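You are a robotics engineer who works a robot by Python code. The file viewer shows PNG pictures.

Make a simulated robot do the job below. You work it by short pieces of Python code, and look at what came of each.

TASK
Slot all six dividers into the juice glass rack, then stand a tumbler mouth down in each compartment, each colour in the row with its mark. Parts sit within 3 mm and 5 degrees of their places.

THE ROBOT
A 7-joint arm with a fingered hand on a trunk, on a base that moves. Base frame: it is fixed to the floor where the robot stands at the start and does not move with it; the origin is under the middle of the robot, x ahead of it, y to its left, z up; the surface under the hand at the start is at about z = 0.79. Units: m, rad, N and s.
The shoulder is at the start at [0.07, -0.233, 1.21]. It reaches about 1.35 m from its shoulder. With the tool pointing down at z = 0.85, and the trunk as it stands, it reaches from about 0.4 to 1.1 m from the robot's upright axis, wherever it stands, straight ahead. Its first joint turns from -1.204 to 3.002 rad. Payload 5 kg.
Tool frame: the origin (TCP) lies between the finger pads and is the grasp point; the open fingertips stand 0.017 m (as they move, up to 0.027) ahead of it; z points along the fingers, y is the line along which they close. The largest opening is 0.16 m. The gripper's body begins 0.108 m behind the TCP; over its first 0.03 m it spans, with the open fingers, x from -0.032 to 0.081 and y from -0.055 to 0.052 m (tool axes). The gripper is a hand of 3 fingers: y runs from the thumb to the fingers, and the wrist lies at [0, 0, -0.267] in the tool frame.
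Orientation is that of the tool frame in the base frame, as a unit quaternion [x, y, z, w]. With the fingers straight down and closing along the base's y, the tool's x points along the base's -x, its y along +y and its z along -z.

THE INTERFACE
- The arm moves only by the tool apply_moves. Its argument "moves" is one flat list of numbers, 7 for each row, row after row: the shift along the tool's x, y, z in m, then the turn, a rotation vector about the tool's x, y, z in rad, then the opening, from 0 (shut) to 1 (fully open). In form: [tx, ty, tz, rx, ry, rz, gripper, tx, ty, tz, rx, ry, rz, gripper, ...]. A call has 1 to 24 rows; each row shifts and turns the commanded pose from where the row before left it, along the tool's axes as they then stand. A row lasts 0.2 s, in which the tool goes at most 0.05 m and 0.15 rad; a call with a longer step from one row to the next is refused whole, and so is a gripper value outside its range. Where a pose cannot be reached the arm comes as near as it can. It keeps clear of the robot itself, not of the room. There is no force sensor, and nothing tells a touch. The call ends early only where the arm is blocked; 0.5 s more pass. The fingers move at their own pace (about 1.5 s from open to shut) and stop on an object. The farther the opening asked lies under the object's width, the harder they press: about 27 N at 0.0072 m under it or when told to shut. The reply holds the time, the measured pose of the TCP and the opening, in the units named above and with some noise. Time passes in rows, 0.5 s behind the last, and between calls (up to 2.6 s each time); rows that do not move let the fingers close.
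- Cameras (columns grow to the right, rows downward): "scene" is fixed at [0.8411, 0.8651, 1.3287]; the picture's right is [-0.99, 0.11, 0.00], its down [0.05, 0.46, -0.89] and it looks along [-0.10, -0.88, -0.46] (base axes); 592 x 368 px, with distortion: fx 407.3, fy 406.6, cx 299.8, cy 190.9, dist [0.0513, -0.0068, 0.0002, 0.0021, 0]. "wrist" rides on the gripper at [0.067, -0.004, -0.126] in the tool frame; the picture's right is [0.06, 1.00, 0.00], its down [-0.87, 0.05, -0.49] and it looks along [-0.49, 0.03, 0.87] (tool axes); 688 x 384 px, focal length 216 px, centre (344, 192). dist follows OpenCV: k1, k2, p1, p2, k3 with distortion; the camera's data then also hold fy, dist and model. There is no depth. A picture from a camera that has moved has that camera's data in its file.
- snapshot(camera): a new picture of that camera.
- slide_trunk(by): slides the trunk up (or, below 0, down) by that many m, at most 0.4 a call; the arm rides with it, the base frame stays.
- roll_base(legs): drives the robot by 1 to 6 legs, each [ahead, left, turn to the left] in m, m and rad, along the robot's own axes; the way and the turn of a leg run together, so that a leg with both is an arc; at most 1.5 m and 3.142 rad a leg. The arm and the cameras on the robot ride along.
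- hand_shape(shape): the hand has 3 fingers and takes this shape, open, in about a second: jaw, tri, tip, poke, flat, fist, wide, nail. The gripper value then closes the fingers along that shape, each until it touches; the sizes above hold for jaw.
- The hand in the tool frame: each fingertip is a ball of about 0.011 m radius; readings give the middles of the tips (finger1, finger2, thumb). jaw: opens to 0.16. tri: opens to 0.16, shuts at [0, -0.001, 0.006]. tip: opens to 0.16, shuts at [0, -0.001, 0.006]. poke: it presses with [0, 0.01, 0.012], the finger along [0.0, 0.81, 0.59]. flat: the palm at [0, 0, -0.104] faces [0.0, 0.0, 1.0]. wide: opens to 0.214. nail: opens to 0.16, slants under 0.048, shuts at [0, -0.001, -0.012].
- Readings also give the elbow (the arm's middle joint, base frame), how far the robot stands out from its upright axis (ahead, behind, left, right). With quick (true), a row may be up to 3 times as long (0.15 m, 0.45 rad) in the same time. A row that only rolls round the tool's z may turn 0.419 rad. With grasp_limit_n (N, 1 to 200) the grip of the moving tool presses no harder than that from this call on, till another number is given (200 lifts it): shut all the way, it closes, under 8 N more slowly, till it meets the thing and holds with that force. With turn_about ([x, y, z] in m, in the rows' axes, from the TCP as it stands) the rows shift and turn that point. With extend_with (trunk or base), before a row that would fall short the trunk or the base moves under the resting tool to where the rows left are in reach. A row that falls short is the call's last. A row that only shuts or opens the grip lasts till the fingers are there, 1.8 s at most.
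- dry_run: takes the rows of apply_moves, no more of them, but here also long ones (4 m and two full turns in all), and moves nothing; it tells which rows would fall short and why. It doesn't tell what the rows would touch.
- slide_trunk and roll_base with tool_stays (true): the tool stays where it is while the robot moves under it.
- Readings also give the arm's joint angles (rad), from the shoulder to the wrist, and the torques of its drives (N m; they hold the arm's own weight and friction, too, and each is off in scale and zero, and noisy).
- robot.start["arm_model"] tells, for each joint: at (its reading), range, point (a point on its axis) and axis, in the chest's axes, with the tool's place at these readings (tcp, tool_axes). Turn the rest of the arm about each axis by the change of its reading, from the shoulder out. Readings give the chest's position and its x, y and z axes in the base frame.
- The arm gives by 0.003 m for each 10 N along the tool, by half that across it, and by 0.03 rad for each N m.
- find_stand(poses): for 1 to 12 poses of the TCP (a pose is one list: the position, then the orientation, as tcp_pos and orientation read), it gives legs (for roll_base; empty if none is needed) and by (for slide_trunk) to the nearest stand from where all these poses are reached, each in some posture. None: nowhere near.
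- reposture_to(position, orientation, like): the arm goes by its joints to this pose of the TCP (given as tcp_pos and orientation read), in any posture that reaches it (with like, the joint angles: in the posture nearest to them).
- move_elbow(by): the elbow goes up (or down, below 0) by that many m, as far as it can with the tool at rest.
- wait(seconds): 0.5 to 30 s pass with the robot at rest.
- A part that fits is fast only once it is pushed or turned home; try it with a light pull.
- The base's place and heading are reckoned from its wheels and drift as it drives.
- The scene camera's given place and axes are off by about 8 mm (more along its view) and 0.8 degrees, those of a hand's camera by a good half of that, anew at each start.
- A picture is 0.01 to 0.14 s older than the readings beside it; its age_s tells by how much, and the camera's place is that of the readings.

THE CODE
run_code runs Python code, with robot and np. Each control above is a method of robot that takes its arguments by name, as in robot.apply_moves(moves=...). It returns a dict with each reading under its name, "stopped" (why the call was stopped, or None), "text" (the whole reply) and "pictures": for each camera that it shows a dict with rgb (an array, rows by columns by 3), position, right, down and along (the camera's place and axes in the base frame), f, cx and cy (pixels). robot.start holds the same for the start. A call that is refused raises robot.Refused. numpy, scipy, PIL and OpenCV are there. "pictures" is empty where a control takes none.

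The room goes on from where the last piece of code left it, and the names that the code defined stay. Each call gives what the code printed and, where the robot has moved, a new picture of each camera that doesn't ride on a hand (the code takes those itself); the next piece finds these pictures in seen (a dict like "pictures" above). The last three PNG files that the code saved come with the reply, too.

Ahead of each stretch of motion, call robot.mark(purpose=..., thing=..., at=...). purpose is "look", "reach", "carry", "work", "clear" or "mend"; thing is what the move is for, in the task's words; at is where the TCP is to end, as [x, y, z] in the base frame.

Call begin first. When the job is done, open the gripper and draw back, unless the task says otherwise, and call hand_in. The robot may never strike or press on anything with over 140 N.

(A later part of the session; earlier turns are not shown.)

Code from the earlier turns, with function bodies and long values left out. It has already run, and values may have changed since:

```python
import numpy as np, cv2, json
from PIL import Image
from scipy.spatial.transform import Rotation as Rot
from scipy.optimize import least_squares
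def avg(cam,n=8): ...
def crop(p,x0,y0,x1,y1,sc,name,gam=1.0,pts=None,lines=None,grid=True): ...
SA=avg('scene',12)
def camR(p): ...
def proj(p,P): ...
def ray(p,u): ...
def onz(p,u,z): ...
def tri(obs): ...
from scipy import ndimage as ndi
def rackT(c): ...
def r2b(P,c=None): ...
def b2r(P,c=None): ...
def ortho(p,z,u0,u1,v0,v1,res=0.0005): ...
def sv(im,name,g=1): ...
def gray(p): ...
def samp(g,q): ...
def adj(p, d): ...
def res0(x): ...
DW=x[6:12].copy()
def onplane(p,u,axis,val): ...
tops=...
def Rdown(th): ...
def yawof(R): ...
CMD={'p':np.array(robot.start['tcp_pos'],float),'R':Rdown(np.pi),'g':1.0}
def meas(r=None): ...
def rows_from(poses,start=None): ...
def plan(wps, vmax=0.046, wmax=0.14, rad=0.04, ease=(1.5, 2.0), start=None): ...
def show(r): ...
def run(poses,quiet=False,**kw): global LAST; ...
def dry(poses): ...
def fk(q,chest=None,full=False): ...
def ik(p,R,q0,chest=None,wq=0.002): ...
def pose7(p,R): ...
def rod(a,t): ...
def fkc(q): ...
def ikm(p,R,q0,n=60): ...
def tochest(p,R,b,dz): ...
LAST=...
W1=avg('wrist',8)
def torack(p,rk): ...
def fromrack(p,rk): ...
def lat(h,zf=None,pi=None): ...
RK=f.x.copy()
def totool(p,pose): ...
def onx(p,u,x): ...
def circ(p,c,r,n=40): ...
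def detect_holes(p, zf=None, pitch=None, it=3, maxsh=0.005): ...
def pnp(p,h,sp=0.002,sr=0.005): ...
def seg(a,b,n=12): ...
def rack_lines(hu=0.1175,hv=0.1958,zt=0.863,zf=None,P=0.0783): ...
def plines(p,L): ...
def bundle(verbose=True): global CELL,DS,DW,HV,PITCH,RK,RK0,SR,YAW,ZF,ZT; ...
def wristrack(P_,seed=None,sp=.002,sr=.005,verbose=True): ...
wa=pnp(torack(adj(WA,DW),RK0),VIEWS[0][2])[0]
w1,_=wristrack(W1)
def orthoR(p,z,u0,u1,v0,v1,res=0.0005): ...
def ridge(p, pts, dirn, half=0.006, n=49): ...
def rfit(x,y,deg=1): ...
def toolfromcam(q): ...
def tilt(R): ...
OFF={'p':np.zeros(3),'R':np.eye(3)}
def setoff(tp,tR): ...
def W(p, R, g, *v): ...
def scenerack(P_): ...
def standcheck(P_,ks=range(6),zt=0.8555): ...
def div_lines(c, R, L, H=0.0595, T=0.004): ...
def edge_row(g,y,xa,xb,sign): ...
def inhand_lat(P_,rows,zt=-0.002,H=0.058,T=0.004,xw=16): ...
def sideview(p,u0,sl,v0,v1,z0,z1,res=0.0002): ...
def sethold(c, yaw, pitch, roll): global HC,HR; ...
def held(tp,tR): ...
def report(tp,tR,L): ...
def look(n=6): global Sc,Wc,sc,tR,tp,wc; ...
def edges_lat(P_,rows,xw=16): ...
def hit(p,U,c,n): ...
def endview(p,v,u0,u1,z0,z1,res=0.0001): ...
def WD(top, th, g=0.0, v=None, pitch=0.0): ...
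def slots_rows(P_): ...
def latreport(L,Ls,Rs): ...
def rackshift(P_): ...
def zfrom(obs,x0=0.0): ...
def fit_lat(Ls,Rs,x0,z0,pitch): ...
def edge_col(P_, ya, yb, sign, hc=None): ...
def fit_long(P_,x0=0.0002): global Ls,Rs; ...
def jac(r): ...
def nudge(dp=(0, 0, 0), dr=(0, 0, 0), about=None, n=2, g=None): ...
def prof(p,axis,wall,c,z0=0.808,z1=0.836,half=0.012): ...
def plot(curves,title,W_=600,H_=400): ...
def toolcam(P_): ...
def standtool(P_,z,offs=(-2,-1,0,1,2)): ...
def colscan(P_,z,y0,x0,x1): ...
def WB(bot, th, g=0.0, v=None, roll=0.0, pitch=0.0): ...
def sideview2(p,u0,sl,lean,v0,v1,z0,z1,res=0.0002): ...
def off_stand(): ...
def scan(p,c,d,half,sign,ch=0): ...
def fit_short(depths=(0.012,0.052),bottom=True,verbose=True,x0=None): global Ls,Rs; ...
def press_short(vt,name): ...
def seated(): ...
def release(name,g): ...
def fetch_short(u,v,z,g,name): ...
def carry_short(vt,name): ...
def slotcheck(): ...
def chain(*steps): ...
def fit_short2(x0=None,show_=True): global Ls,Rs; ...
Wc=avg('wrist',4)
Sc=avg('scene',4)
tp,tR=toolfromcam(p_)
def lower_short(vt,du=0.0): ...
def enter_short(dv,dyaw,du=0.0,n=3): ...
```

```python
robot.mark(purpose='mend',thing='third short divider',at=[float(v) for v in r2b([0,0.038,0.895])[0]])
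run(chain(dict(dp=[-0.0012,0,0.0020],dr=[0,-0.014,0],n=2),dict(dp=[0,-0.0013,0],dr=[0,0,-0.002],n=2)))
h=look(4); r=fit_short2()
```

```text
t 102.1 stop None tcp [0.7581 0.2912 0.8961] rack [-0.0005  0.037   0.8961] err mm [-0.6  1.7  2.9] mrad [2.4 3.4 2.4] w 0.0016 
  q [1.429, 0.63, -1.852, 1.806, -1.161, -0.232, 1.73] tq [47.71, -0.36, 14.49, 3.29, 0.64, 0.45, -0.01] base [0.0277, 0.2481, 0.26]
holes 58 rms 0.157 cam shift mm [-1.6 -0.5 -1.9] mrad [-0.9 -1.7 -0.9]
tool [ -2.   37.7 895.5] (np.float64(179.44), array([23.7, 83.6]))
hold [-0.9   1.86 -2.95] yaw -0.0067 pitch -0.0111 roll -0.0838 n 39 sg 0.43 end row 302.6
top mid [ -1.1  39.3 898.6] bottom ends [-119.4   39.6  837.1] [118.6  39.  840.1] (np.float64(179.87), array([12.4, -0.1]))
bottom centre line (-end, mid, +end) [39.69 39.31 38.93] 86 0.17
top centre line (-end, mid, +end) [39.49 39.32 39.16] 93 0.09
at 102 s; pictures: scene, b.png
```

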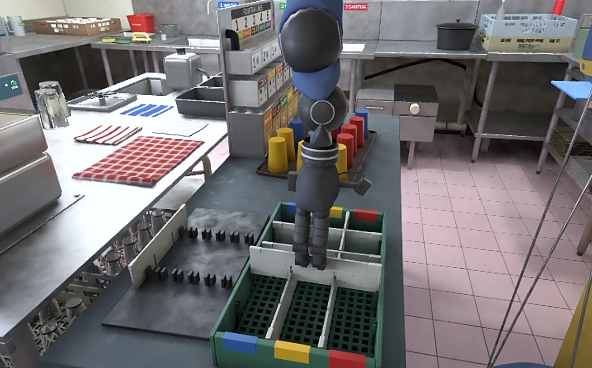

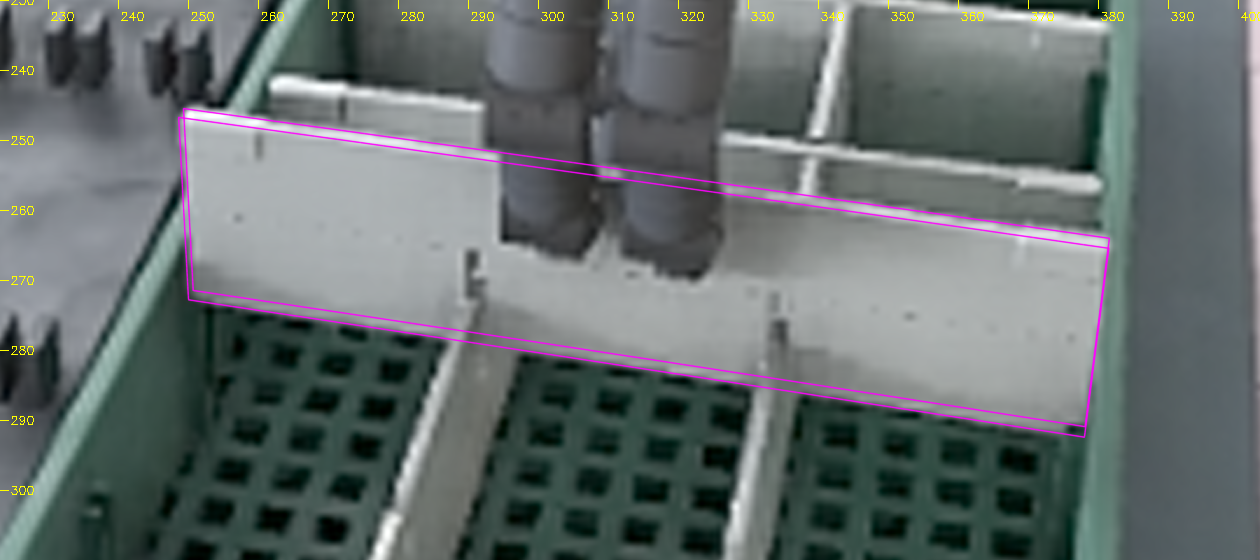

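```python
press_short(0.0398,'third short divider'); seated()
```

```text
OFF mm [-2.7  2.2  2.3] mrad [-1.3  1.3 -1.3]
8
t 104.0 stop None tcp [0.7591 0.291  0.8546] rack [0.0005 0.0371 0.8546] err mm [-0.8  1.4  8. ] mrad [-1.6  3.9 -1.5] w 0.0019 
  q [1.388, 0.614, -1.874, 1.751, -1.108, -0.244, 1.682] tq [42.92, -0.77, 10.2, 2.22, 0.32, 0.8, -0.2] base [0.0276, 0.2481, 0.26]
holes 46 rms 0.217 cam shift mm [-1.8 -0.1 -1.4] mrad [-1.8 -4.5 -0.9]
tool [ -0.8  38.  852.7] (np.float64(179.46), array([14.3, 83.8]))
end row 301.9 z in tool -0.8 top of +u end 855.4
top mid [  0.1  39.6 855.8] bottom ends [-118.7   39.8  795.4] [119.3  39.4 796.2] (np.float64(179.89), array([3.1, 0.1]))
at 104 s; pictures: scene, b.png
```

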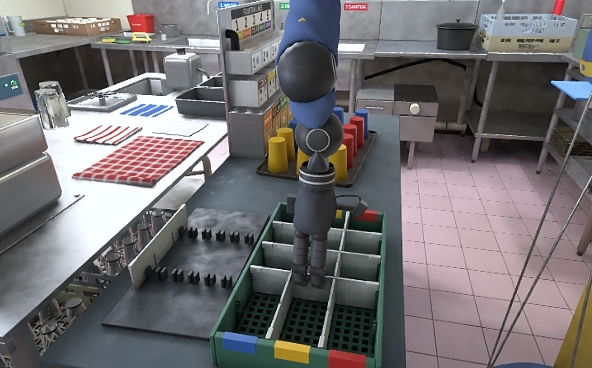

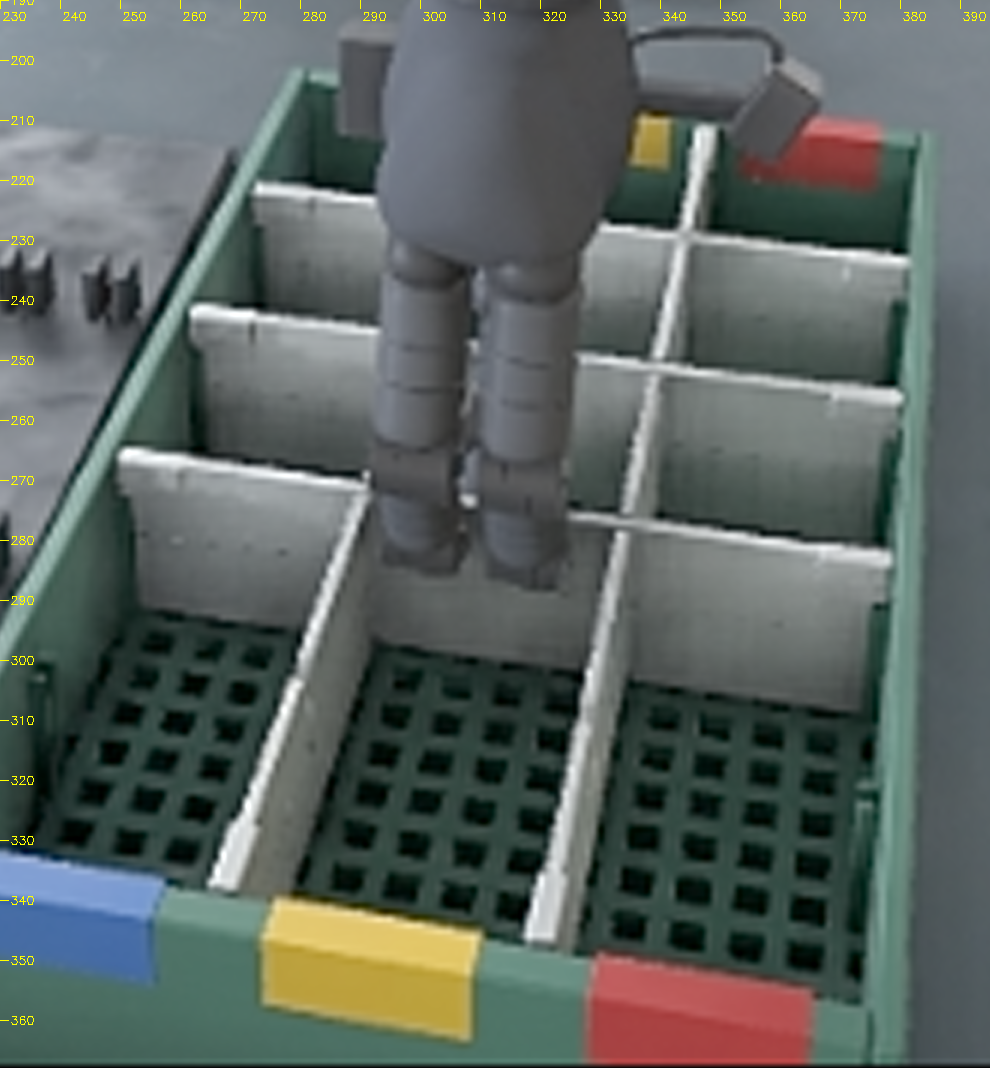

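```python
release('third short divider',0.105)
fetch_short(0.3428,-0.0328,0.8530,0.105,'fourth short divider')
Wg=avg('wrist',3); o=standtool(Wg,-0.003,offs=(0,)); print(colscan(Wg,-0.003,o[0][1],-0.135,-0.105)); crop(Wg,0,0,688,384,1.5,'c.png',0.9)
assert abs(o[0][1])<0.005
run([(CMD['p'],CMD['R'],0.0)],quiet=True); print(LAST['gripper_width'],LAST['fingertips'])
def carry_short(vt,name):
    robot.mark(purpose='carry',thing=name,at=[float(v) for v in r2b([0,vt,0.853])[0]])
    up=(CMD['p']+[0,0,0.035],CMD['R'],0.0,0.016); up2=(CMD['p']+[0,0,0.09],CMD['R'],0.0,0.028)
    OFF['p']=np.array([-0.003,0.0022,0.002]); OFF['R']=Rot.from_rotvec([-0.001,0.0,0.001]).as_matrix()
    sethold([-0.0005,0.002,-0.005],-0.001,-0.007,-0.07)
    ps=plan([up,up2,WB([0,vt,0.885],-np.pi+0.05,0.0,0.04),WB([0,vt,0.863],-np.pi,0.0,0.014)],rad=[0.01,0.015,0.015]); print(len(ps)); run(ps)
carry_short(0.12,'fourth short divider')
h=look(4); fit_short()
c,R=held(tp,tR); crop(Sc,215,235,395,330,7.5,'b.png',0.7,lines=plines(sc,div_lines(c,R,.238,.06))); crop(Wc,0,0,688,384,2,'a.png',0.9)
```

```text
18
t 109.2 stop None tcp [1.0616 0.1152 0.8522] rack [ 0.343  -0.0345  0.8522] err mm [-0.6  1.6  1.6] mrad [ 2.9  1.8 -0.1] w 0.0181 
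  q [1.51, 0.466, -2.194, 0.913, -0.997, 0.326, -0.452] tq [61.84, -1.71, 9.01, -8.08, 0.36, 0.43, 0.03] base [0.0277, 0.2481, 0.26]
0 y -0.09 slope -0.6 n 54 w 5.1 | 
rise at -119.3 (4.3), fall at -116.2 (-0.3)
0.0028 [[0.015, 0.0089, 0.005], [-0.0153, 0.0099, 0.0067], [-0.0003, -0.0116, 0.0033]]
18
t 114.6 stop None tcp [0.7847 0.3682 0.9179] rack [0.0005 0.1185 0.9179] err mm [-1.2  2.8  2. ] mrad [-4.5  2.7  7.1] w 0.0028 
  q [1.419, 0.496, -1.772, 1.662, -1.246, -0.176, 1.723] tq [53.84, -0.2, 15.25, 1.89, 0.52, 0.36, -0.21] base [0.0276, 0.2481, 0.26]
holes 39 rms 0.188 cam shift mm [-1.3 -1.3  0.1] mrad [ 4.3  0.2 -2.5]
tool [ -0.2 118.6 918. ] (np.float64(-179.86), array([ 4.4, 71.5]))
hold [-0.5  0.9 -5. ] yaw 0.0047 pitch -0.007 roll -0.0658 slopes 0.0038 0.0056
ends out [ 0.  -0.5] top [-0.8975 -0.1433] bottom [-0.2401 -0.0333]
hold [ 1.2   0.94 -4.23] yaw 0.0049 pitch -0.0004 roll -0.0665 slopes 0.0042 0.0056
wrist end row 304.0 x of end -120.2
top mid [ -1.4 119.2 922.3] bottom ends [-120.1  119.8  861.9] [117.9 119.2 862.8] (np.float64(179.86), array([3.8, 5.2]))
bottom centre line (-end, mid, +end) [119.93 119.55 119.16] 86 0.13
top centre line (-end, mid, +end) [119.44 119.23 119.02] 92 0.08
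at 115 s; pictures: scene, c.png, b.png, a.png
```

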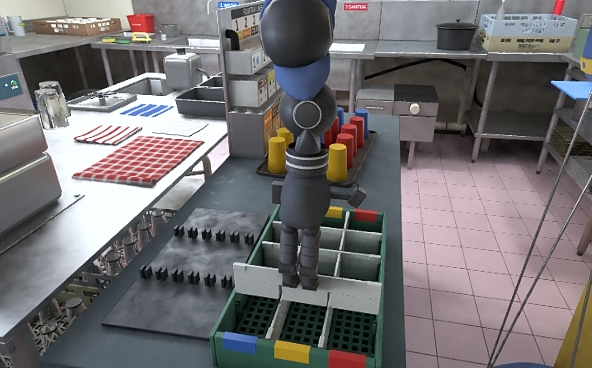

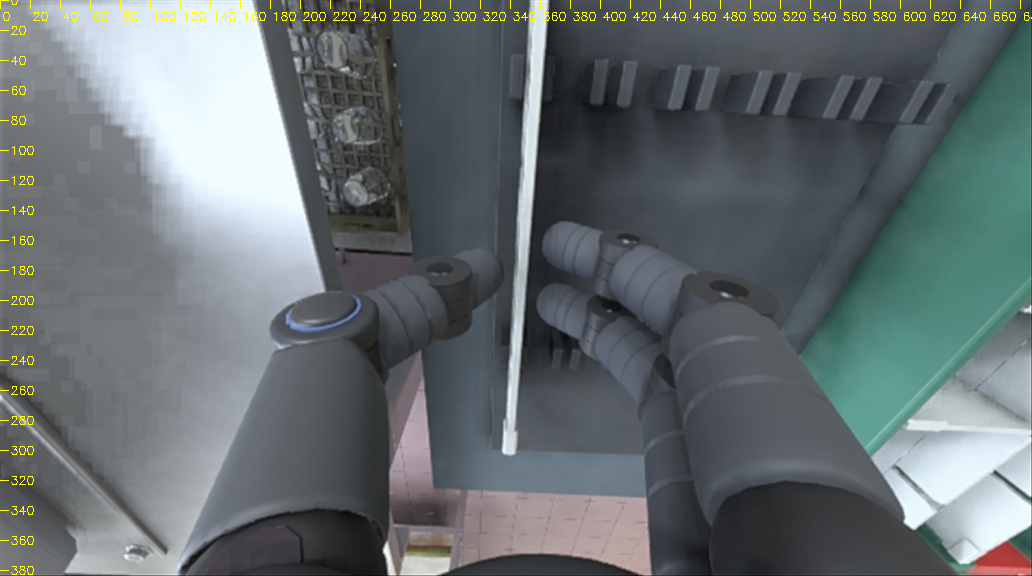

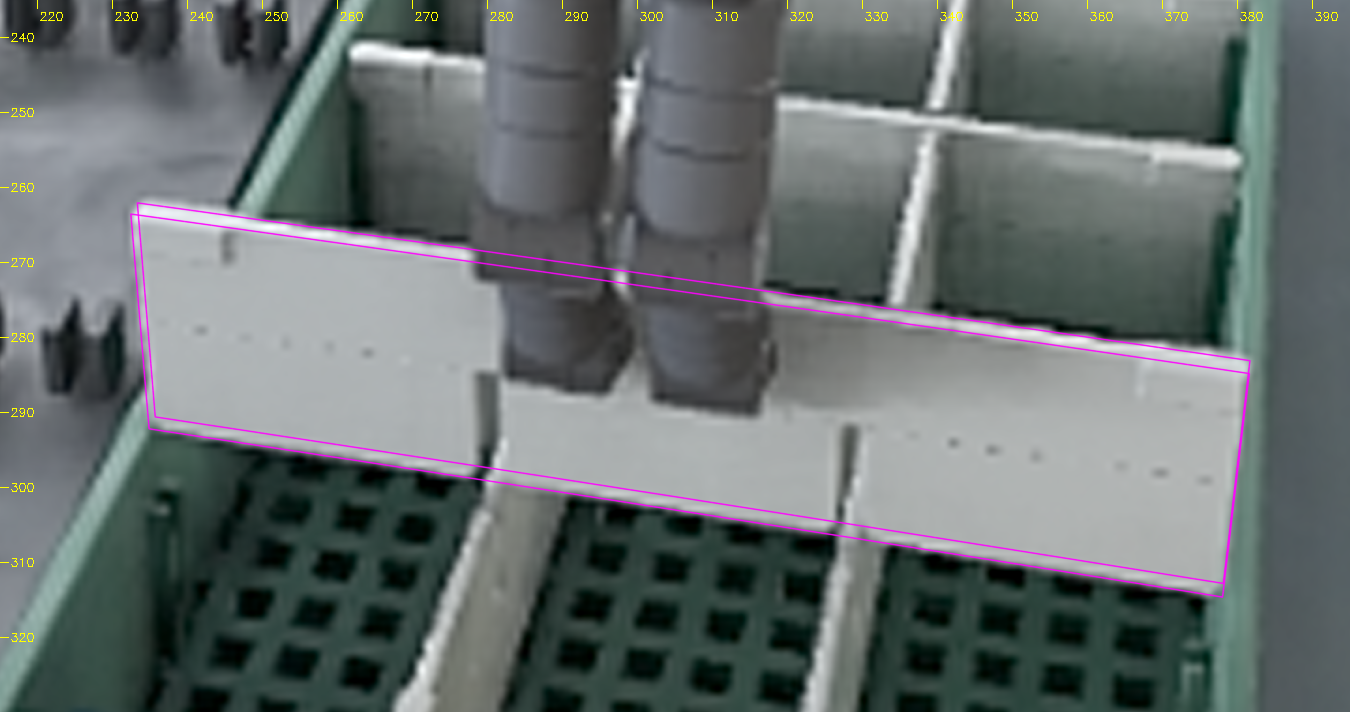

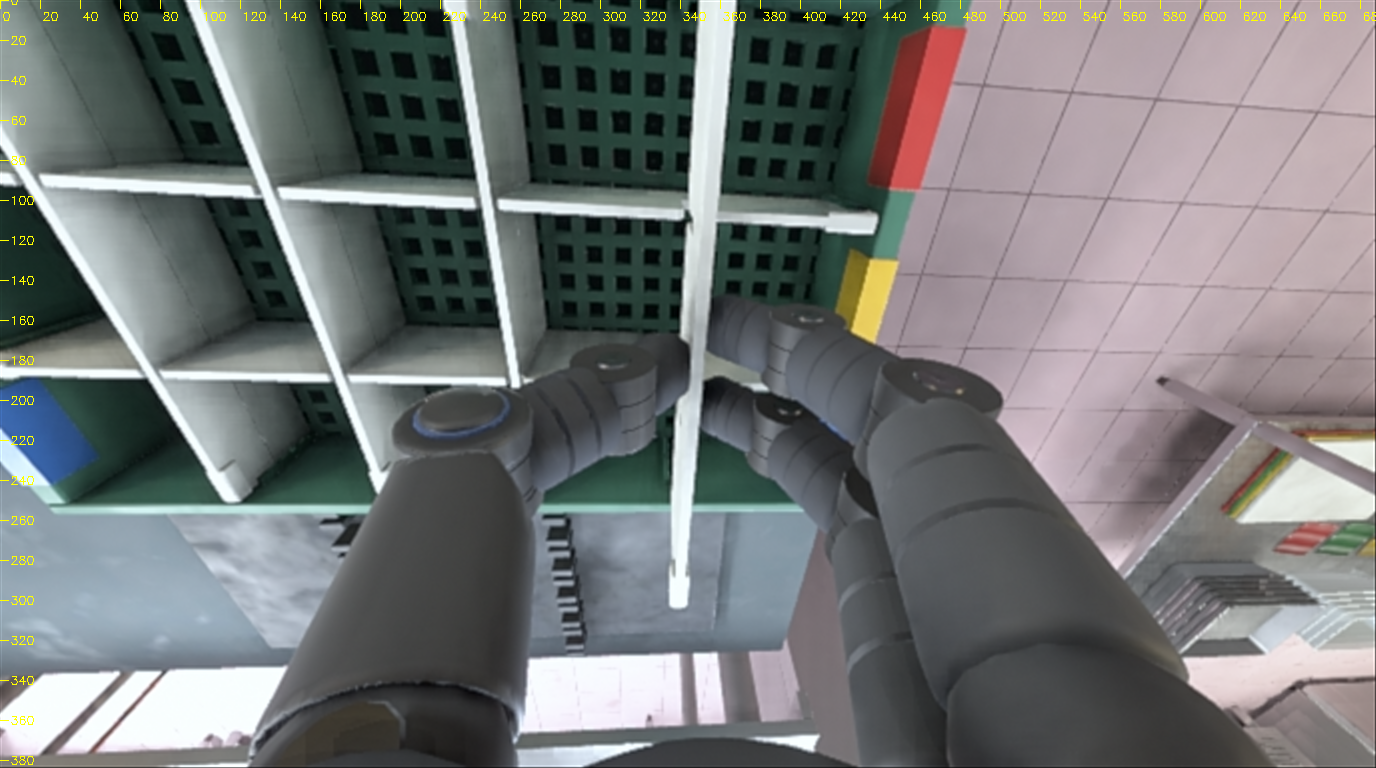

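```python
run(chain(dict(dp=[0.0009,0.0002,-0.0015],n=1),dict(dp=[0,0,-0.012],n=3),dict(dp=[0,0,-0.0025],n=1)))
h=look(4); r=fit_short2()
```

```text
t 116.1 stop None tcp [0.7857 0.366  0.9024] rack [0.0022 0.1167 0.9024] err mm [-1.1  0.7  2.5] mrad [-4.5  2.7  7.1] w 0.0028 
  q [1.4, 0.494, -1.777, 1.646, -1.229, -0.19, 1.705] tq [52.85, -1.42, 13.83, 1.6, 0.33, 0.42, -0.34] base [0.0276, 0.2481, 0.26]
holes 38 rms 0.185 cam shift mm [-0.7 -1.2 -0.3] mrad [ 2.1 -0.5 -2.3]
tool [  1.1 117.3 901.6] (np.float64(-179.8), array([ 3.8, 70.4]))
hold [ 1.2   0.93 -4.8 ] yaw 0.0048 pitch 0.0012 roll -0.0659 n 39 sg 0.31 end row 304.0
top mid [ -0.1 117.9 906.4] bottom ends [-118.8  118.3  845.8] [119.2 118.  847. ] (np.float64(179.92), array([5. , 4.6]))
bottom centre line (-end, mid, +end) [118.36 118.13 117.9 ] 87 0.13
top centre line (-end, mid, +end) [117.95 117.86 117.77] 93 0.1
at 116 s; pictures: scene, b.png
```

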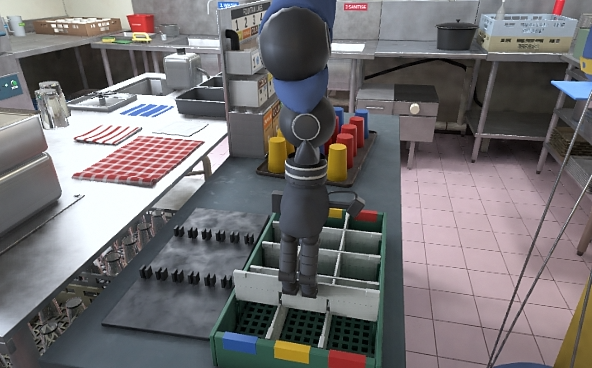

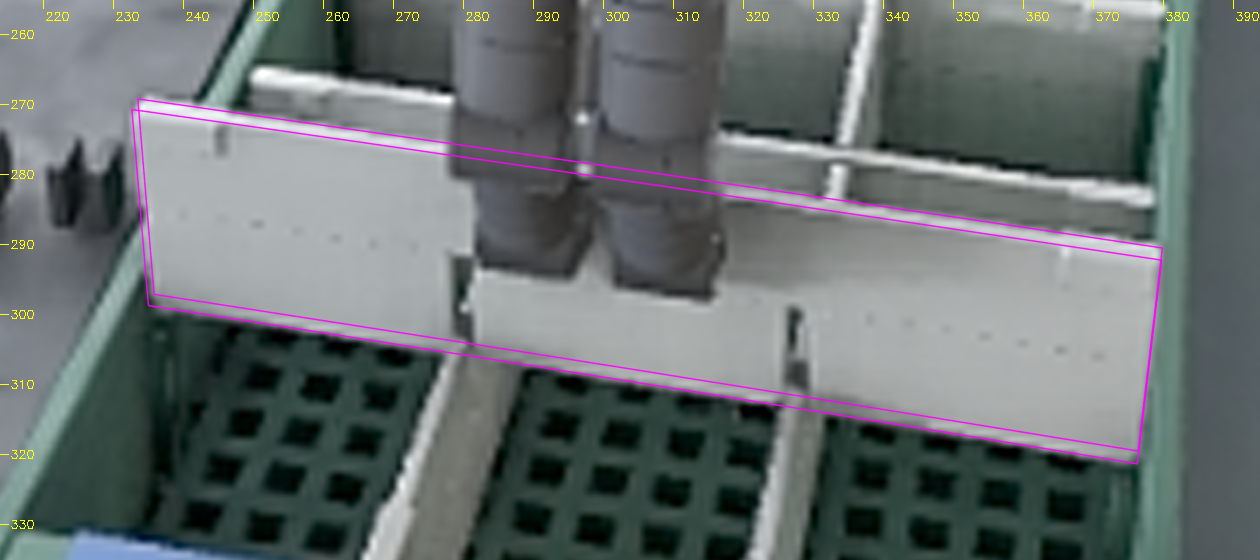

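```python
for v0 in (0.04,-0.04):
    us=np.r_[np.arange(-0.09,-0.05,0.002),np.arange(-0.03,0.03,0.002)]; r=ridge(wc,np.c_[us,np.full(len(us),v0),np.full(len(us),0.856)],[0,1,0],0.008); print(v0,np.nanmedian(r[:,0])*1e3,np.nanmedian(r[:,1])*1e3,np.isfinite(r[:,0]).sum())
    print('  far edge',np.median([scan(wc,np.array([u,v0-0.002,0.856]),np.array([0,1.,0]),0.004,1)[0] for u in us])*1e3)
print('marks inner edge',[np.median([scan(wc,np.array([u,0.2,0.8575]),np.array([0,1.,0]),0.004,1,1)[0] for u in np.linspace(a,b,8)])*1e3 for a,b in ((-0.095,-0.065),(-0.02,-0.005))])
ims=[plot([('rib +u wall',prof(wc,'side',0.114,0.12,z0=0.805,z1=0.835))],'v=0.12')]; Image.fromarray(ims[0]).save('c.png')
sv(orthoR(wc,0.856,-.11,.125,0.02,.215,.0002),'a.png',.8); crop(Wc,310,200,370,280,12,'b.png',0.6)
```

```text
0.04 -0.5727001113083622 4.289969149753046 50
  far edge -0.7000000000000057
-0.04 -0.11252162938240771 4.531942626045422 49
  far edge -0.30000000000000643
marks inner edge [np.float64(-0.8000000000000056), np.float64(-1.0000000000000053)]
at 116 s; pictures: c.png, a.png, b.png
```

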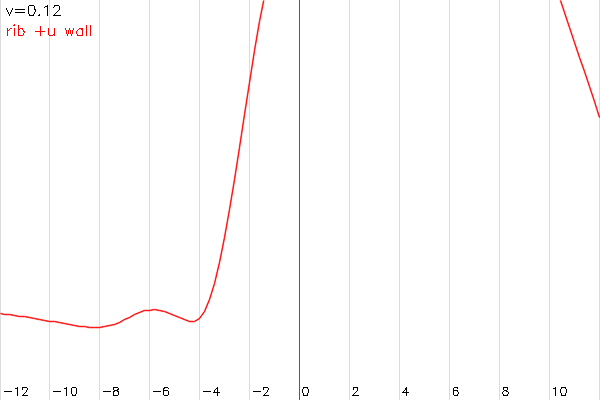

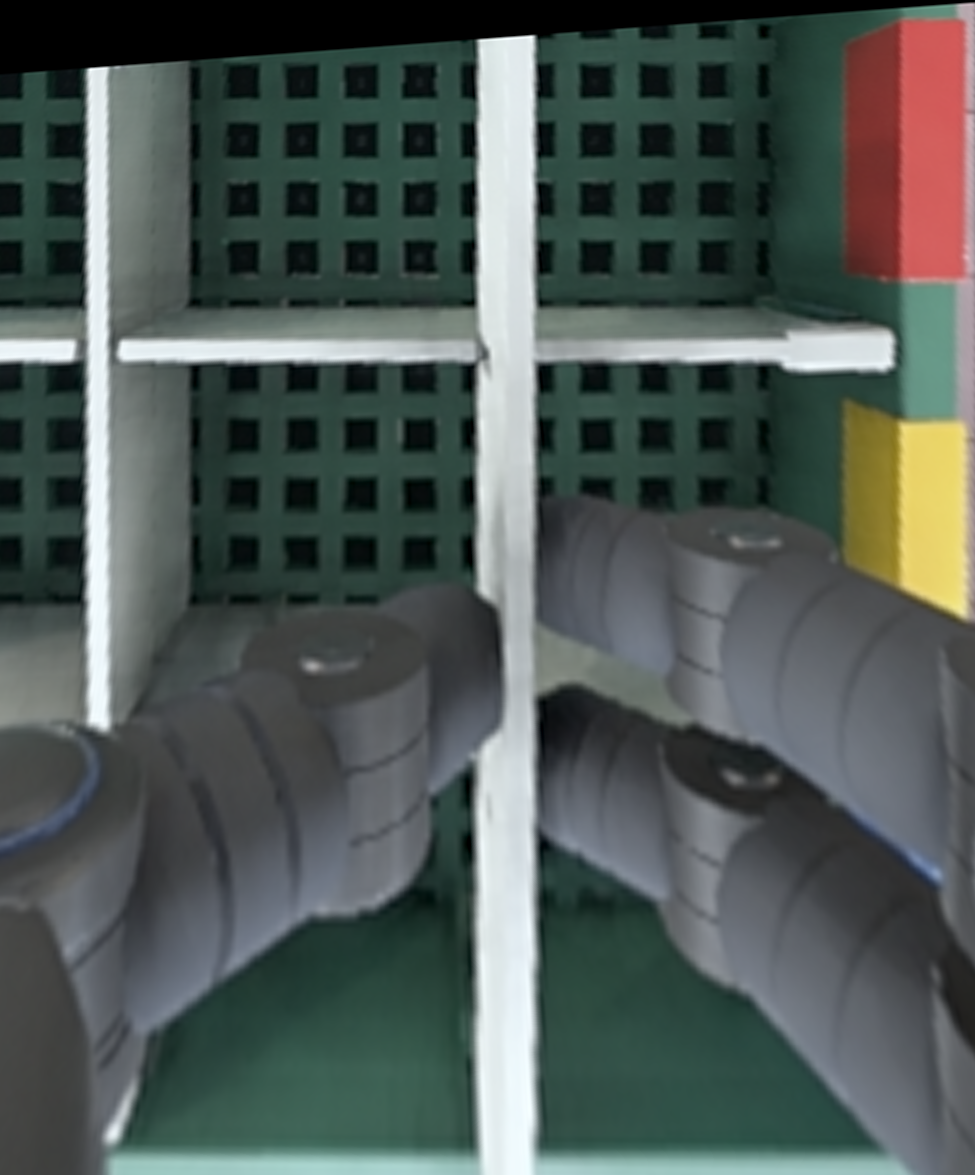

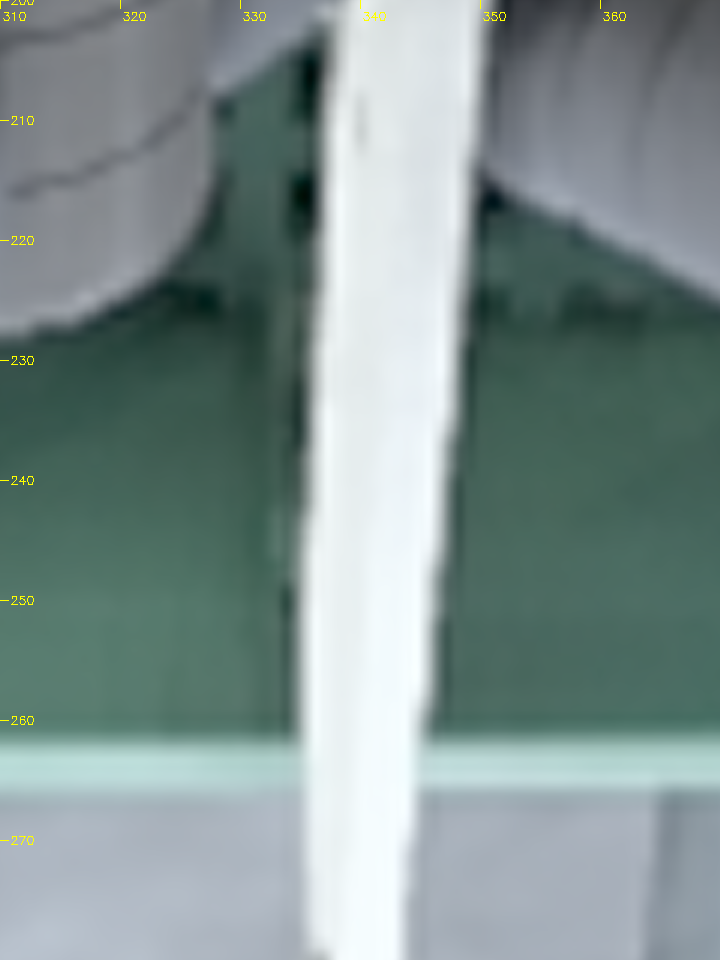

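```python
run(chain(dict(dp=[0,0.0008,-0.001],n=1),dict(dp=[0,0,-0.007],n=3)))
h=look(4); r=fit_short2()
```

```text
t 117.5 stop None tcp [0.7854 0.3684 0.895 ] rack [0.0011 0.1189 0.895 ] err mm [-1.6  2.3  3.1] mrad [-4.5  2.7  7.1] w 0.0028 
  q [1.41, 0.487, -1.798, 1.641, -1.213, -0.182, 1.709] tq [53.34, -1.56, 16.02, 1.28, 0.54, 0.31, -0.13] base [0.0276, 0.2481, 0.26]
holes 31 rms 0.17 cam shift mm [-0.1 -1.4 -0.3] mrad [ 2.1  0.3 -2.1]
tool [  0.6 119.4 894.2] (np.float64(-179.79), array([ 4.1, 72. ]))
hold [ 1.2   0.99 -4.65] yaw 0.0041 pitch 0.0012 roll -0.0716 n 39 sg 0.31 end row 303.9
top mid [ -0.6 120.1 898.9] bottom ends [-119.3  120.1  838.3] [118.7 120.  839.5] (np.float64(179.97), array([5.3, 0.4]))
bottom centre line (-end, mid, +end) [120.24 120.09 119.93] 88 0.19
top centre line (-end, mid, +end) [120.01 120.06 120.1 ] 93 0.1
at 118 s; pictures: scene, b.png
```

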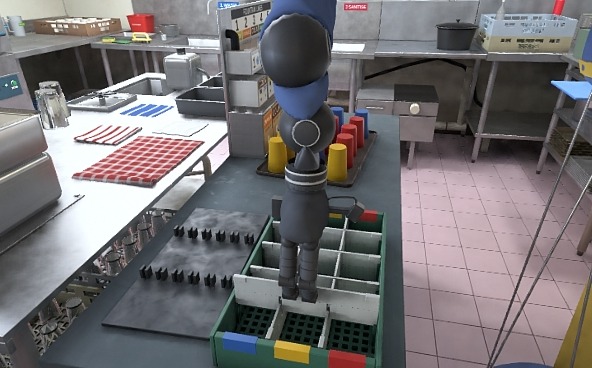

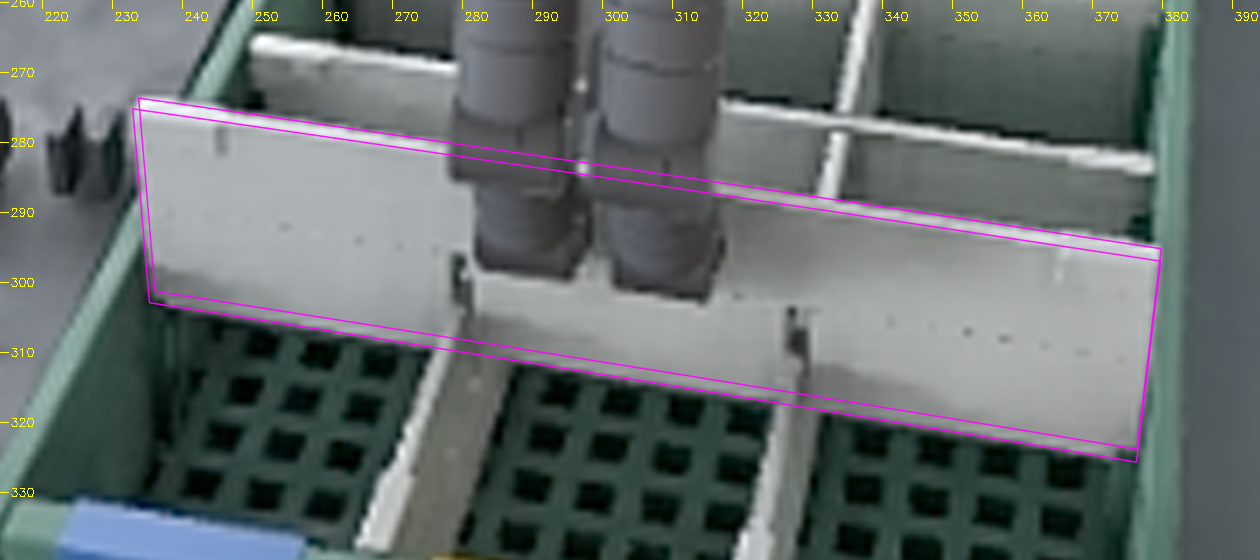

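```python
press_short(0.1197,'fourth short divider'); seated(); rackshift(Sc)
```

```text
OFF mm [-2.8  2.3  2.3] mrad [1.2 2.5 6.2]
8
t 119.3 stop None tcp [0.7869 0.3671 0.8529] rack [0.003  0.1181 0.8529] err mm [-0.6  1.6  8. ] mrad [-3.5 -0.8  6.7] w 0.0028 
  q [1.358, 0.475, -1.81, 1.588, -1.169, -0.211, 1.663] tq [45.6, -0.62, 10.27, 0.68, 0.33, 0.54, -0.17] base [0.0277, 0.2481, 0.26]
holes 20 rms 0.227 cam shift mm [-1.6 -1.4  0.1] mrad [ 2.3 -4.  -1.3]
tool [  1.9 118.6 851.2] (np.float64(-179.77), array([ 8.4, 72.5]))
end row 303.4 z in tool -3.8 top of +u end 856.0
top mid [  0.7 119.3 855.9] bottom ends [-117.7  119.4  794.7] [120.3 119.3 797. ] (np.float64(179.99), array([9.6, 0.9]))
rack shift by scene [0. 0. 0.] 0 nan
at 119 s; pictures: scene, b.png
```

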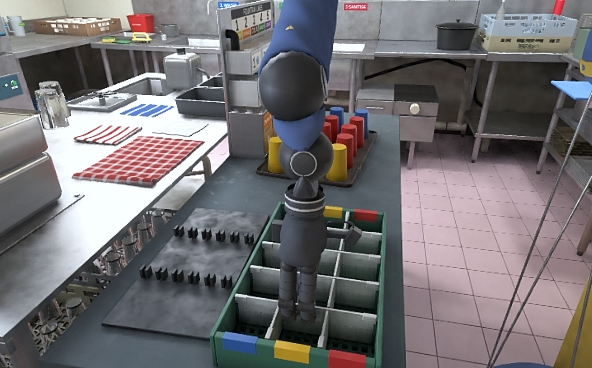

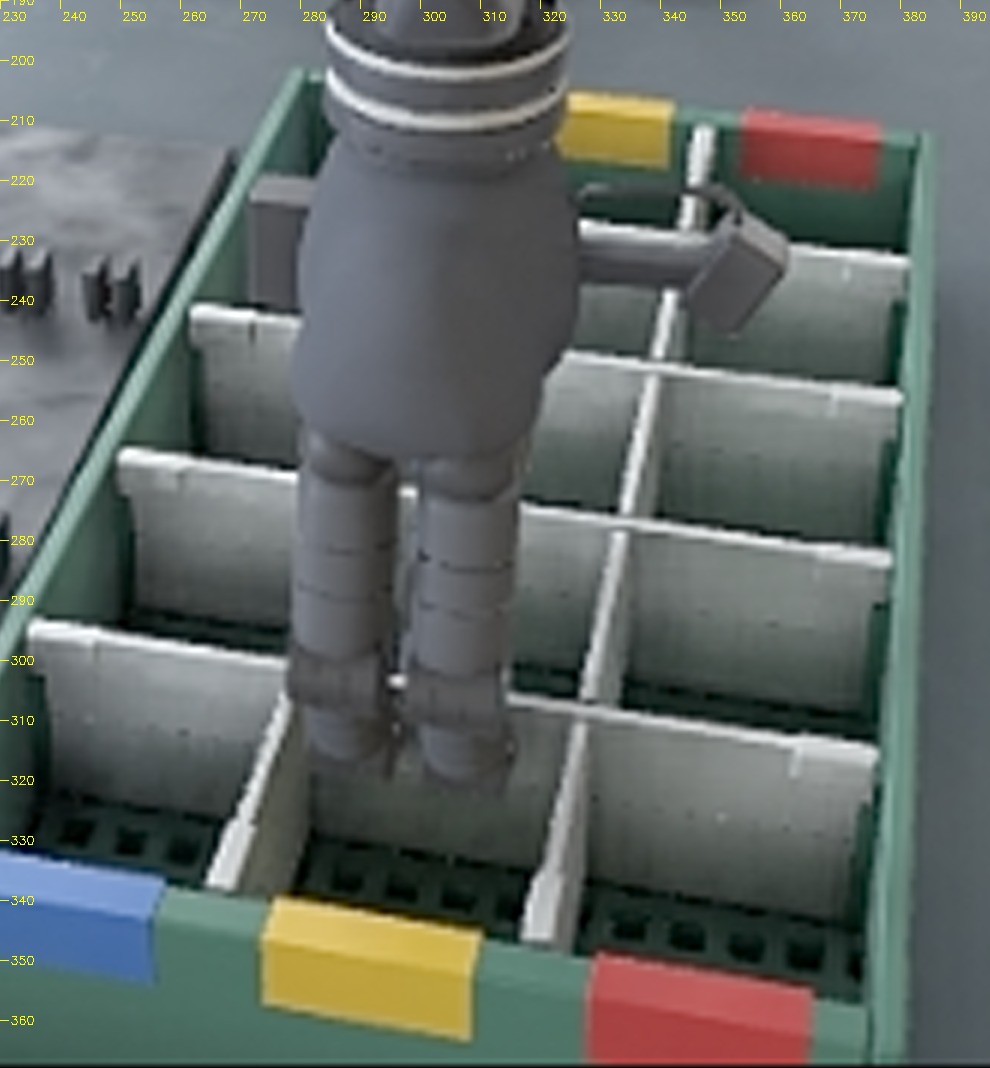

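```python
s=scenerack(SA)
def cone_lines(p,c,rb,rt,H,axis=(0,0,1)):
    ax=np.array(axis,float); ax/=np.linalg.norm(ax); a=np.cross([0,1,0],ax); a/=np.linalg.norm(a); b=np.cross(ax,a)
    t=np.linspace(0,2*np.pi,60); C=np.outer(np.cos(t),a)+np.outer(np.sin(t),b); c=np.array(c)
    d=np.array(p['position'])-c; dz=d@ax; dh=np.hypot(d@a,d@b); ph=np.arctan2(d@b,d@a); k=(rt-rb)/H
    L=[c+rb*C,c+H*ax+rt*C]; cs=(rb+k*dz)/dh
    if abs(cs)<1:
        for sg in (-1,1):
            e=np.cos(ph+sg*np.arccos(cs))*a+np.sin(ph+sg*np.arccos(cs))*b; L.append(seg(c+rb*e,c+H*ax+rt*e,20))
    return L
print(onz(s,[(335.5,181),(305.7,176.8),(277.3,172.7)],0.794)); print(onz(w1,[(36,100),(44.3,150),(50.7,190.5)],0.794))
print(onz(s,[(325.5,176),(347,177.5),(295.8,172),(316.6,173.3)],0.794))
for z in (0.89,0.895,0.90): print(z,onz(s,[tops['a1'],tops['b1'],tops['c1'],(328.7,146),(346.3,146.6)],z)[:,:2].round(4).tolist())
print('shelf',onz(s,[(229,156),(265,158)],0.79), 'tray',onz(s,[(255.5,171),(350,186)],0.795))
```

```text
[[ 0.0212 -0.4717  0.794 ]
 [ 0.1138 -0.4815  0.794 ]
 [ 0.206  -0.4919  0.794 ]]
[[ 0.0333 -0.4732  0.794 ]
 [ 0.1252 -0.4826  0.794 ]
 [ 0.2173 -0.4926  0.794 ]]
[[ 0.0556 -0.4996  0.794 ]
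 [-0.0099 -0.5027  0.794 ]
 [ 0.1507 -0.5089  0.794 ]
 [ 0.0855 -0.513   0.794 ]]
0.89 [[0.0243, -0.5096], [0.1202, -0.5195], [0.2151, -0.529], [0.0501, -0.5067], [-0.0014, -0.5125]]
0.895 [[0.0229, -0.497], [0.1178, -0.5068], [0.2116, -0.5161], [0.0484, -0.4941], [-0.0025, -0.4999]]
0.9 [[0.0216, -0.4843], [0.1153, -0.494], [0.2081, -0.5033], [0.0468, -0.4815], [-0.0035, -0.4872]]
shelf [[ 0.4039 -0.5954  0.79  ]
 [ 0.2786 -0.6045  0.79  ]] tray [[ 0.2754 -0.4877  0.795 ]
 [-0.0245 -0.4459  0.795 ]]
at 119 s; pictures: none, as the robot has not moved
```

```python
TB={k:onz(s,u,0.8925)[0][:2] for k,u in tops.items()}
TCOL={'a1':'y','a2':'r','a3':'r','a4':'r','a5':'b','b1':'y','b2':'b','b3':'r','b4':'r','b5':'b','c1':'y','c2':'y','c3':'b','c4':'y','c5':'b'}
GEO=dict(rb=0.0325,rt=0.0255,z0=0.794,H=0.0985)
def cone_pts(p,c,G,n=36):
    # rows: (angle, height fraction) of outline points
    d=np.array(p['position'])-c; ph=np.arctan2(d[1],d[0]); cs=(G['rb']+(G['rt']-G['rb'])/G['H']*d[2])/np.hypot(d[0],d[1]); out=[(a,1.0,0) for a in np.linspace(0,2*np.pi,n,endpoint=False)]
    w=np.arccos(np.clip(cs,-1,1))
    out+=[(ph+a,0.0,0) for a in np.linspace(-w,w,n//2)[1:-1]]
    if cs>-1: out+=[(ph+sg*w,h,1) for sg in (-1,1) for h in np.linspace(0.1,0.9,12)]
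    return np.array(out)
def cone_xyz(c,G,A,da=0,dh=0):
    h=A[:,1]+dh; r=G['rb']+(G['rt']-G['rb'])*h; return np.c_[c[0]+r*np.cos(A[:,0]+da),c[1]+r*np.sin(A[:,0]+da),c[2]+G['H']*h]
def hidden(p,X,others,G,pad=0.002):
    o=np.array(p['position']); hid=np.zeros(len(X),bool)
    for c in others:
        zs=np.linspace(c[2],c[2]+G['H']+pad,40)
        t=(zs[None,:]-o[2])/(X[:,2:3]-o[2]); Q=o[:2]+t[...,None]*(X[:,None,:2]-o[:2])
        r=G['rb']+(G['rt']-G['rb'])*(zs-c[2])/G['H']+pad
        hid|=((np.linalg.norm(Q-c[:2],axis=2)<r)&(t<1)&(t>0)).any(1)
    return hid
def colmask(px,col):
    r,g,b=px[...,0],px[...,1],px[...,2]
    return {'y':(r>b*1.5+5)&(g>b*1.3)&(g>0.6*r),'r':(r>g*1.45+5)&(r>b*1.4),'b':(b>r*1.4+5)&(b>g*1.15)}[col]
def cone_edges(p,c,G,others,col,half=3.0,n=36):
    A=cone_pts(p,c,G,n); X=cone_xyz(c,G,A); ok=((X-p['position'])@np.array(p['along'])>0.03)&~hidden(p,X,others,G)
    q=proj(p,X); q2=np.where(A[:,2:3]==0,proj(p,cone_xyz(c,G,A,da=0.01)),proj(p,cone_xyz(c,G,A,dh=0.01))); t=q2-q; t/=np.linalg.norm(t,axis=1,keepdims=True); nn=np.c_[t[:,1],-t[:,0]]
    H_,W_=p['rgb'].shape[:2]; ok&=(q[:,0]>half+2)&(q[:,0]<W_-half-3)&(q[:,1]>half+2)&(q[:,1]<H_-half-3)
    if ok.sum()==0: return A[:0],q[:0],nn[:0]
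    A,q,nn=A[ok],q[ok],nn[ok]; o=np.arange(-half-1,half+1.01,0.2); S=q[:,None,:]+o[None,:,None]*nn[:,None,:]
    V=np.stack([ndi.map_coordinates(p['rgb'][...,k].astype(float),[S[...,1],S[...,0]],order=1) for k in range(3)],-1)
    Gd=np.linalg.norm(np.gradient(ndi.gaussian_filter1d(V,2.5,axis=1),axis=1),axis=2)*5; Gd[:,:5]=0; Gd[:,-5:]=0; k=Gd.argmax(1); i=np.arange(len(k))
    good=(Gd[i,k]>7)&(k>5)&(k<len(o)-6); km=np.clip(k-8,0,len(o)-1); kp=np.clip(k+8,0,len(o)-1)
    good&=colmask(V[i,km],col)|colmask(V[i,kp],col)
    return A[good],(q+o[k][:,None]*nn)[good],nn[good]
def fit_all(views,keys,freeG=('rb','rt','z0','H'),its=3):
    for it in range(its):
        C={k:np.r_[TB[k],GEO['z0']] for k in TB}
        E=[(p,k,cone_edges(p,C[k],GEO,[C[j] for j in C if j!=k],TCOL[k],half=3.0 if it<2 else 2.0)) for p in views for k in keys]
        E=[e for e in E if len(e[2][0])>3]
        def res(x):
            G=dict(GEO); G.update(dict(zip(freeG,x[:len(freeG)]))); P=dict(zip(keys,x[len(freeG):].reshape(-1,2)))
            return np.concatenate([((proj(p,cone_xyz(np.r_[P[k],G['z0']],G,A))-q)*nn).sum(1) for p,k,(A,q,nn) in E]+[(x-x0)/0.02])
        x0=np.r_[[GEO[g] for g in freeG],np.ravel([TB[k] for k in keys])]
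        f=least_squares(res,x0,loss='cauchy',f_scale=0.4,x_scale=0.001); GEO.update(dict(zip(freeG,f.x))); TB.update(dict(zip(keys,f.x[len(freeG):].reshape(-1,2))))
    print(GEO,np.median(abs(f.fun)))
fit_all([s,w1,wa],list(TB))
for k in TB: print(k,TCOL[k],(TB[k]*1e3).round(1),end='; ')
def all_lines(p): return plines(p,[l for k in TB for l in cone_lines(p,np.r_[TB[k],GEO['z0']],GEO['rb'],GEO['rt'],GEO['H'])])
crop(SA,250,95,380,190,10,'a.png',0.8,lines=all_lines(s)); crop(W1,0,40,100,240,5,'b.png',0.8,lines=all_lines(w1))
```

```text
{'rb': np.float64(0.0321098792949793), 'rt': np.float64(0.025339336258154415), 'z0': np.float64(0.793260176649438), 'H': np.float64(0.09907131618525478)} 0.18273209866730644
a1 y [  24.2 -504.9]; a2 r [  13.6 -598.4]; a3 r [  10.  -693.5]; a4 r [  -7.8 -783.7]; a5 b [ -17.2 -876.9]; b1 y [ 119.3 -515.5]; b2 b [ 108.7 -608.8]; b3 r [  97.9 -701. ]; b4 r [  81.2 -781.5]; b5 b [  76.7 -888.8]; c1 y [ 213.8 -525.9]; c2 y [ 210.6 -614. ]; c3 b [ 194.  -711.8]; c4 y [ 182.6 -805.9]; c5 b [ 169. -903.];
at 119 s; pictures: a.png, b.png
```

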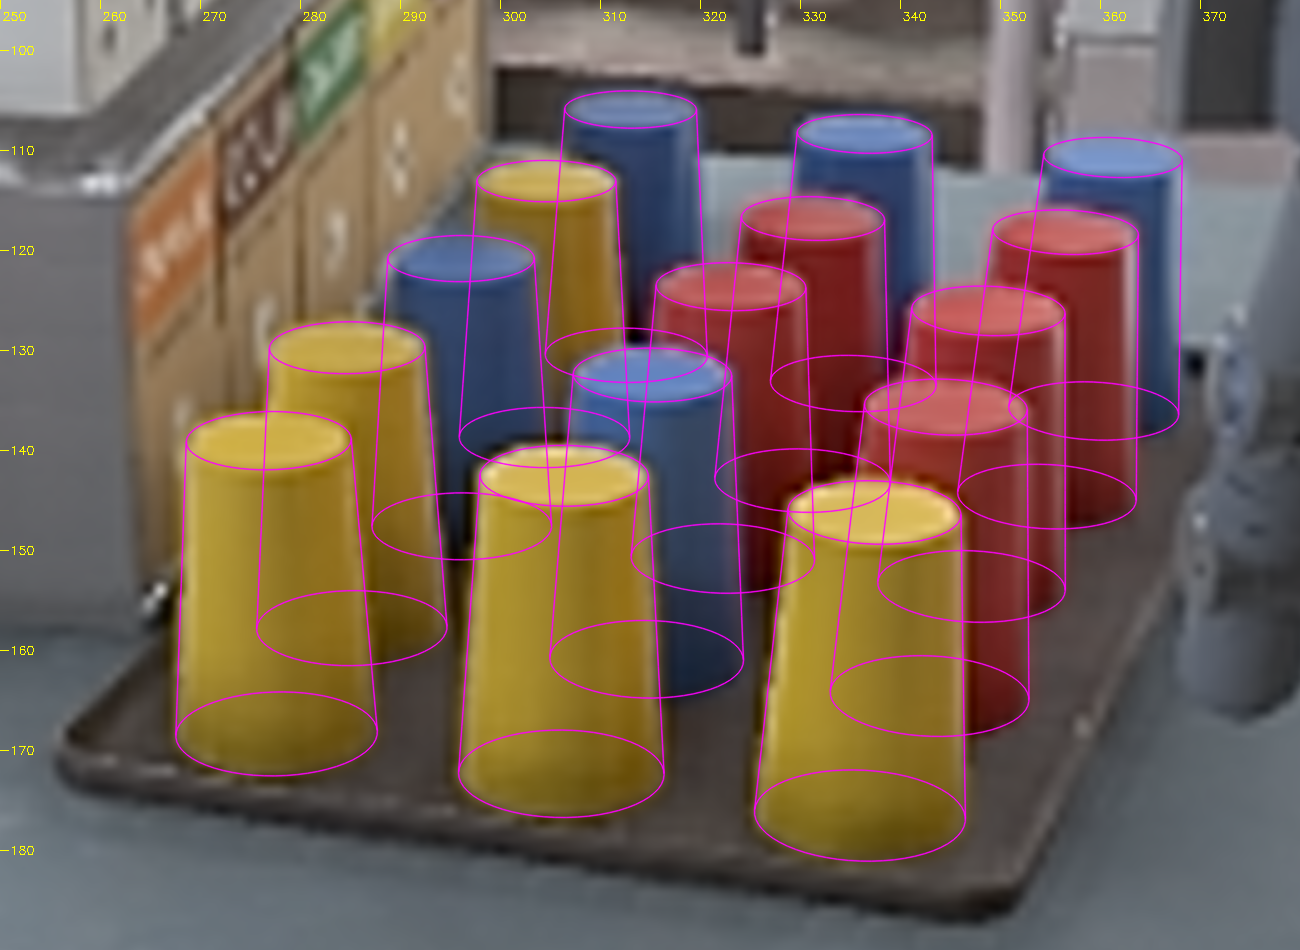

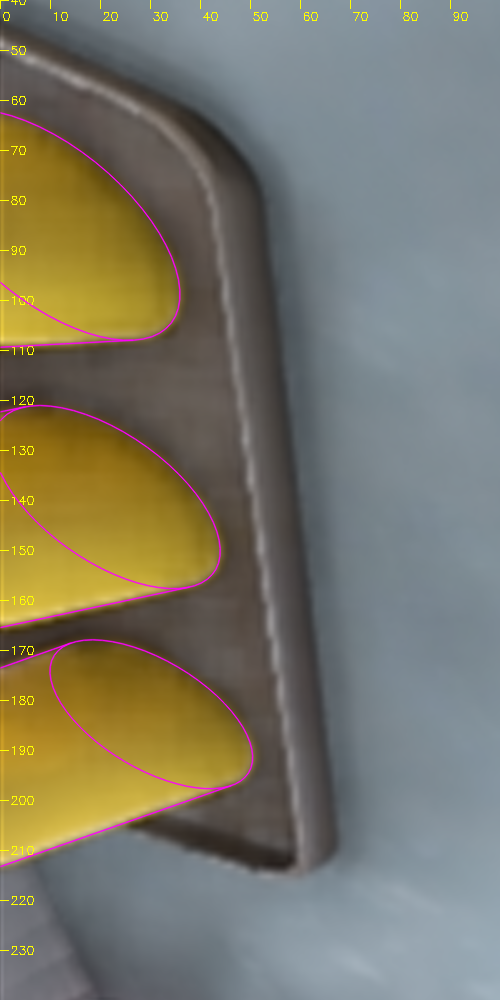

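```python
TD=np.radians(-135)
OFF['p']=np.array([-0.0015,0.002,0.002]); OFF['R']=np.eye(3)
for k in ('a1','a5','c5','c2'):
    for z in (0.885,1.01):
        print(k,z,robot.dry_run(moves=rows_from([W([0,0.0,1.0],TD,0.4),W([*TB[k],z],TD,0.4)]))['text'].split('\n')[0])
print(robot.dry_run(moves=rows_from([W([-0.08,0.16,1.0],TD,0.4),W([-0.08,0.16,0.885],TD,0.4),W([0.08,0.16,0.885],TD,0.4),W([-0.08,-0.16,1.0],TD,0.4)]))['text'].split('\n')[0])
```

```text
a1 0.885 every row is in reach
a1 1.01 every row is in reach
a5 0.885 every row is in reach
a5 1.01 every row is in reach
c5 0.885 every row is in reach
c5 1.01 every row is in reach
c2 0.885 every row is in reach
c2 1.01 every row is in reach
every row is in reach
at 119 s; pictures: scene
```

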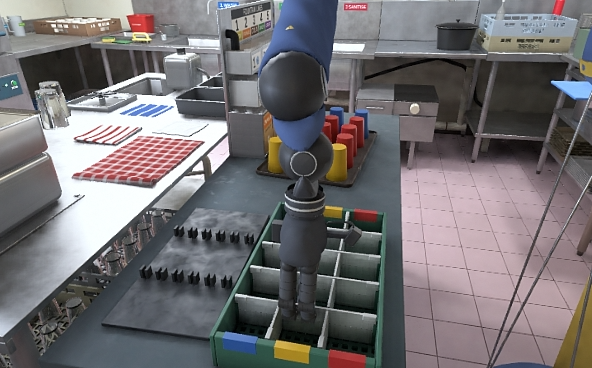

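```python
release('fourth short divider',0.105)
robot.mark(purpose='reach',thing='yellow tumbler',at=[float(v) for v in r2b([*TB['a1'],0.884])[0]])
up=(CMD['p']+[0,0,0.07],CMD['R'],0.105,0.035)
ps=plan([up,W([0.02,-0.40,0.965],TD-0.08,0.42,0.048),W([*TB['a1'],0.965],TD,0.42,0.04),W([*TB['a1'],0.935],TD,0.42,0.025)],rad=[0.04,0.04,0.025]); print(len(ps)); run(ps)
Wc=avg('wrist',5); Sc=avg('scene',5); SD=Sc; wc=torack(adj(Wc,DW),RK); tp,tR=toolfromcam(wc); print(tp,tilt(tR),LAST['fingertips'],LAST['elbow'])
crop(Wc,0,0,688,384,2,'a.png',0.9,lines=all_lines(wc)); crop(Sc,195,190,400,368,6,'b.png',0.7)
```

```text
18
t 125.3 stop None tcp [ 0.6134 -0.233   0.9351] rack [ 0.0272 -0.5061  0.9351] err mm [1.7 0.3 2.1] mrad [3.4 2.9 1.1] w 0.067 
  q [1.463, 1.587, -1.89, 2.086, -1.194, -0.204, 0.251] tq [13.92, 3.0, 11.76, 1.74, 0.08, 0.47, -0.33] base [0.0276, 0.2481, 0.26]
[ 0.0264 -0.5036  0.9351] (np.float64(-134.91), array([-6.1,  3.5])) [[0.0153, 0.0432, 0.007], [-0.0161, 0.0436, 0.007], [0.0005, -0.0448, 0.0044]] [0.3238, -0.4964, 1.4617]
at 125 s; pictures: scene, a.png, b.png
```

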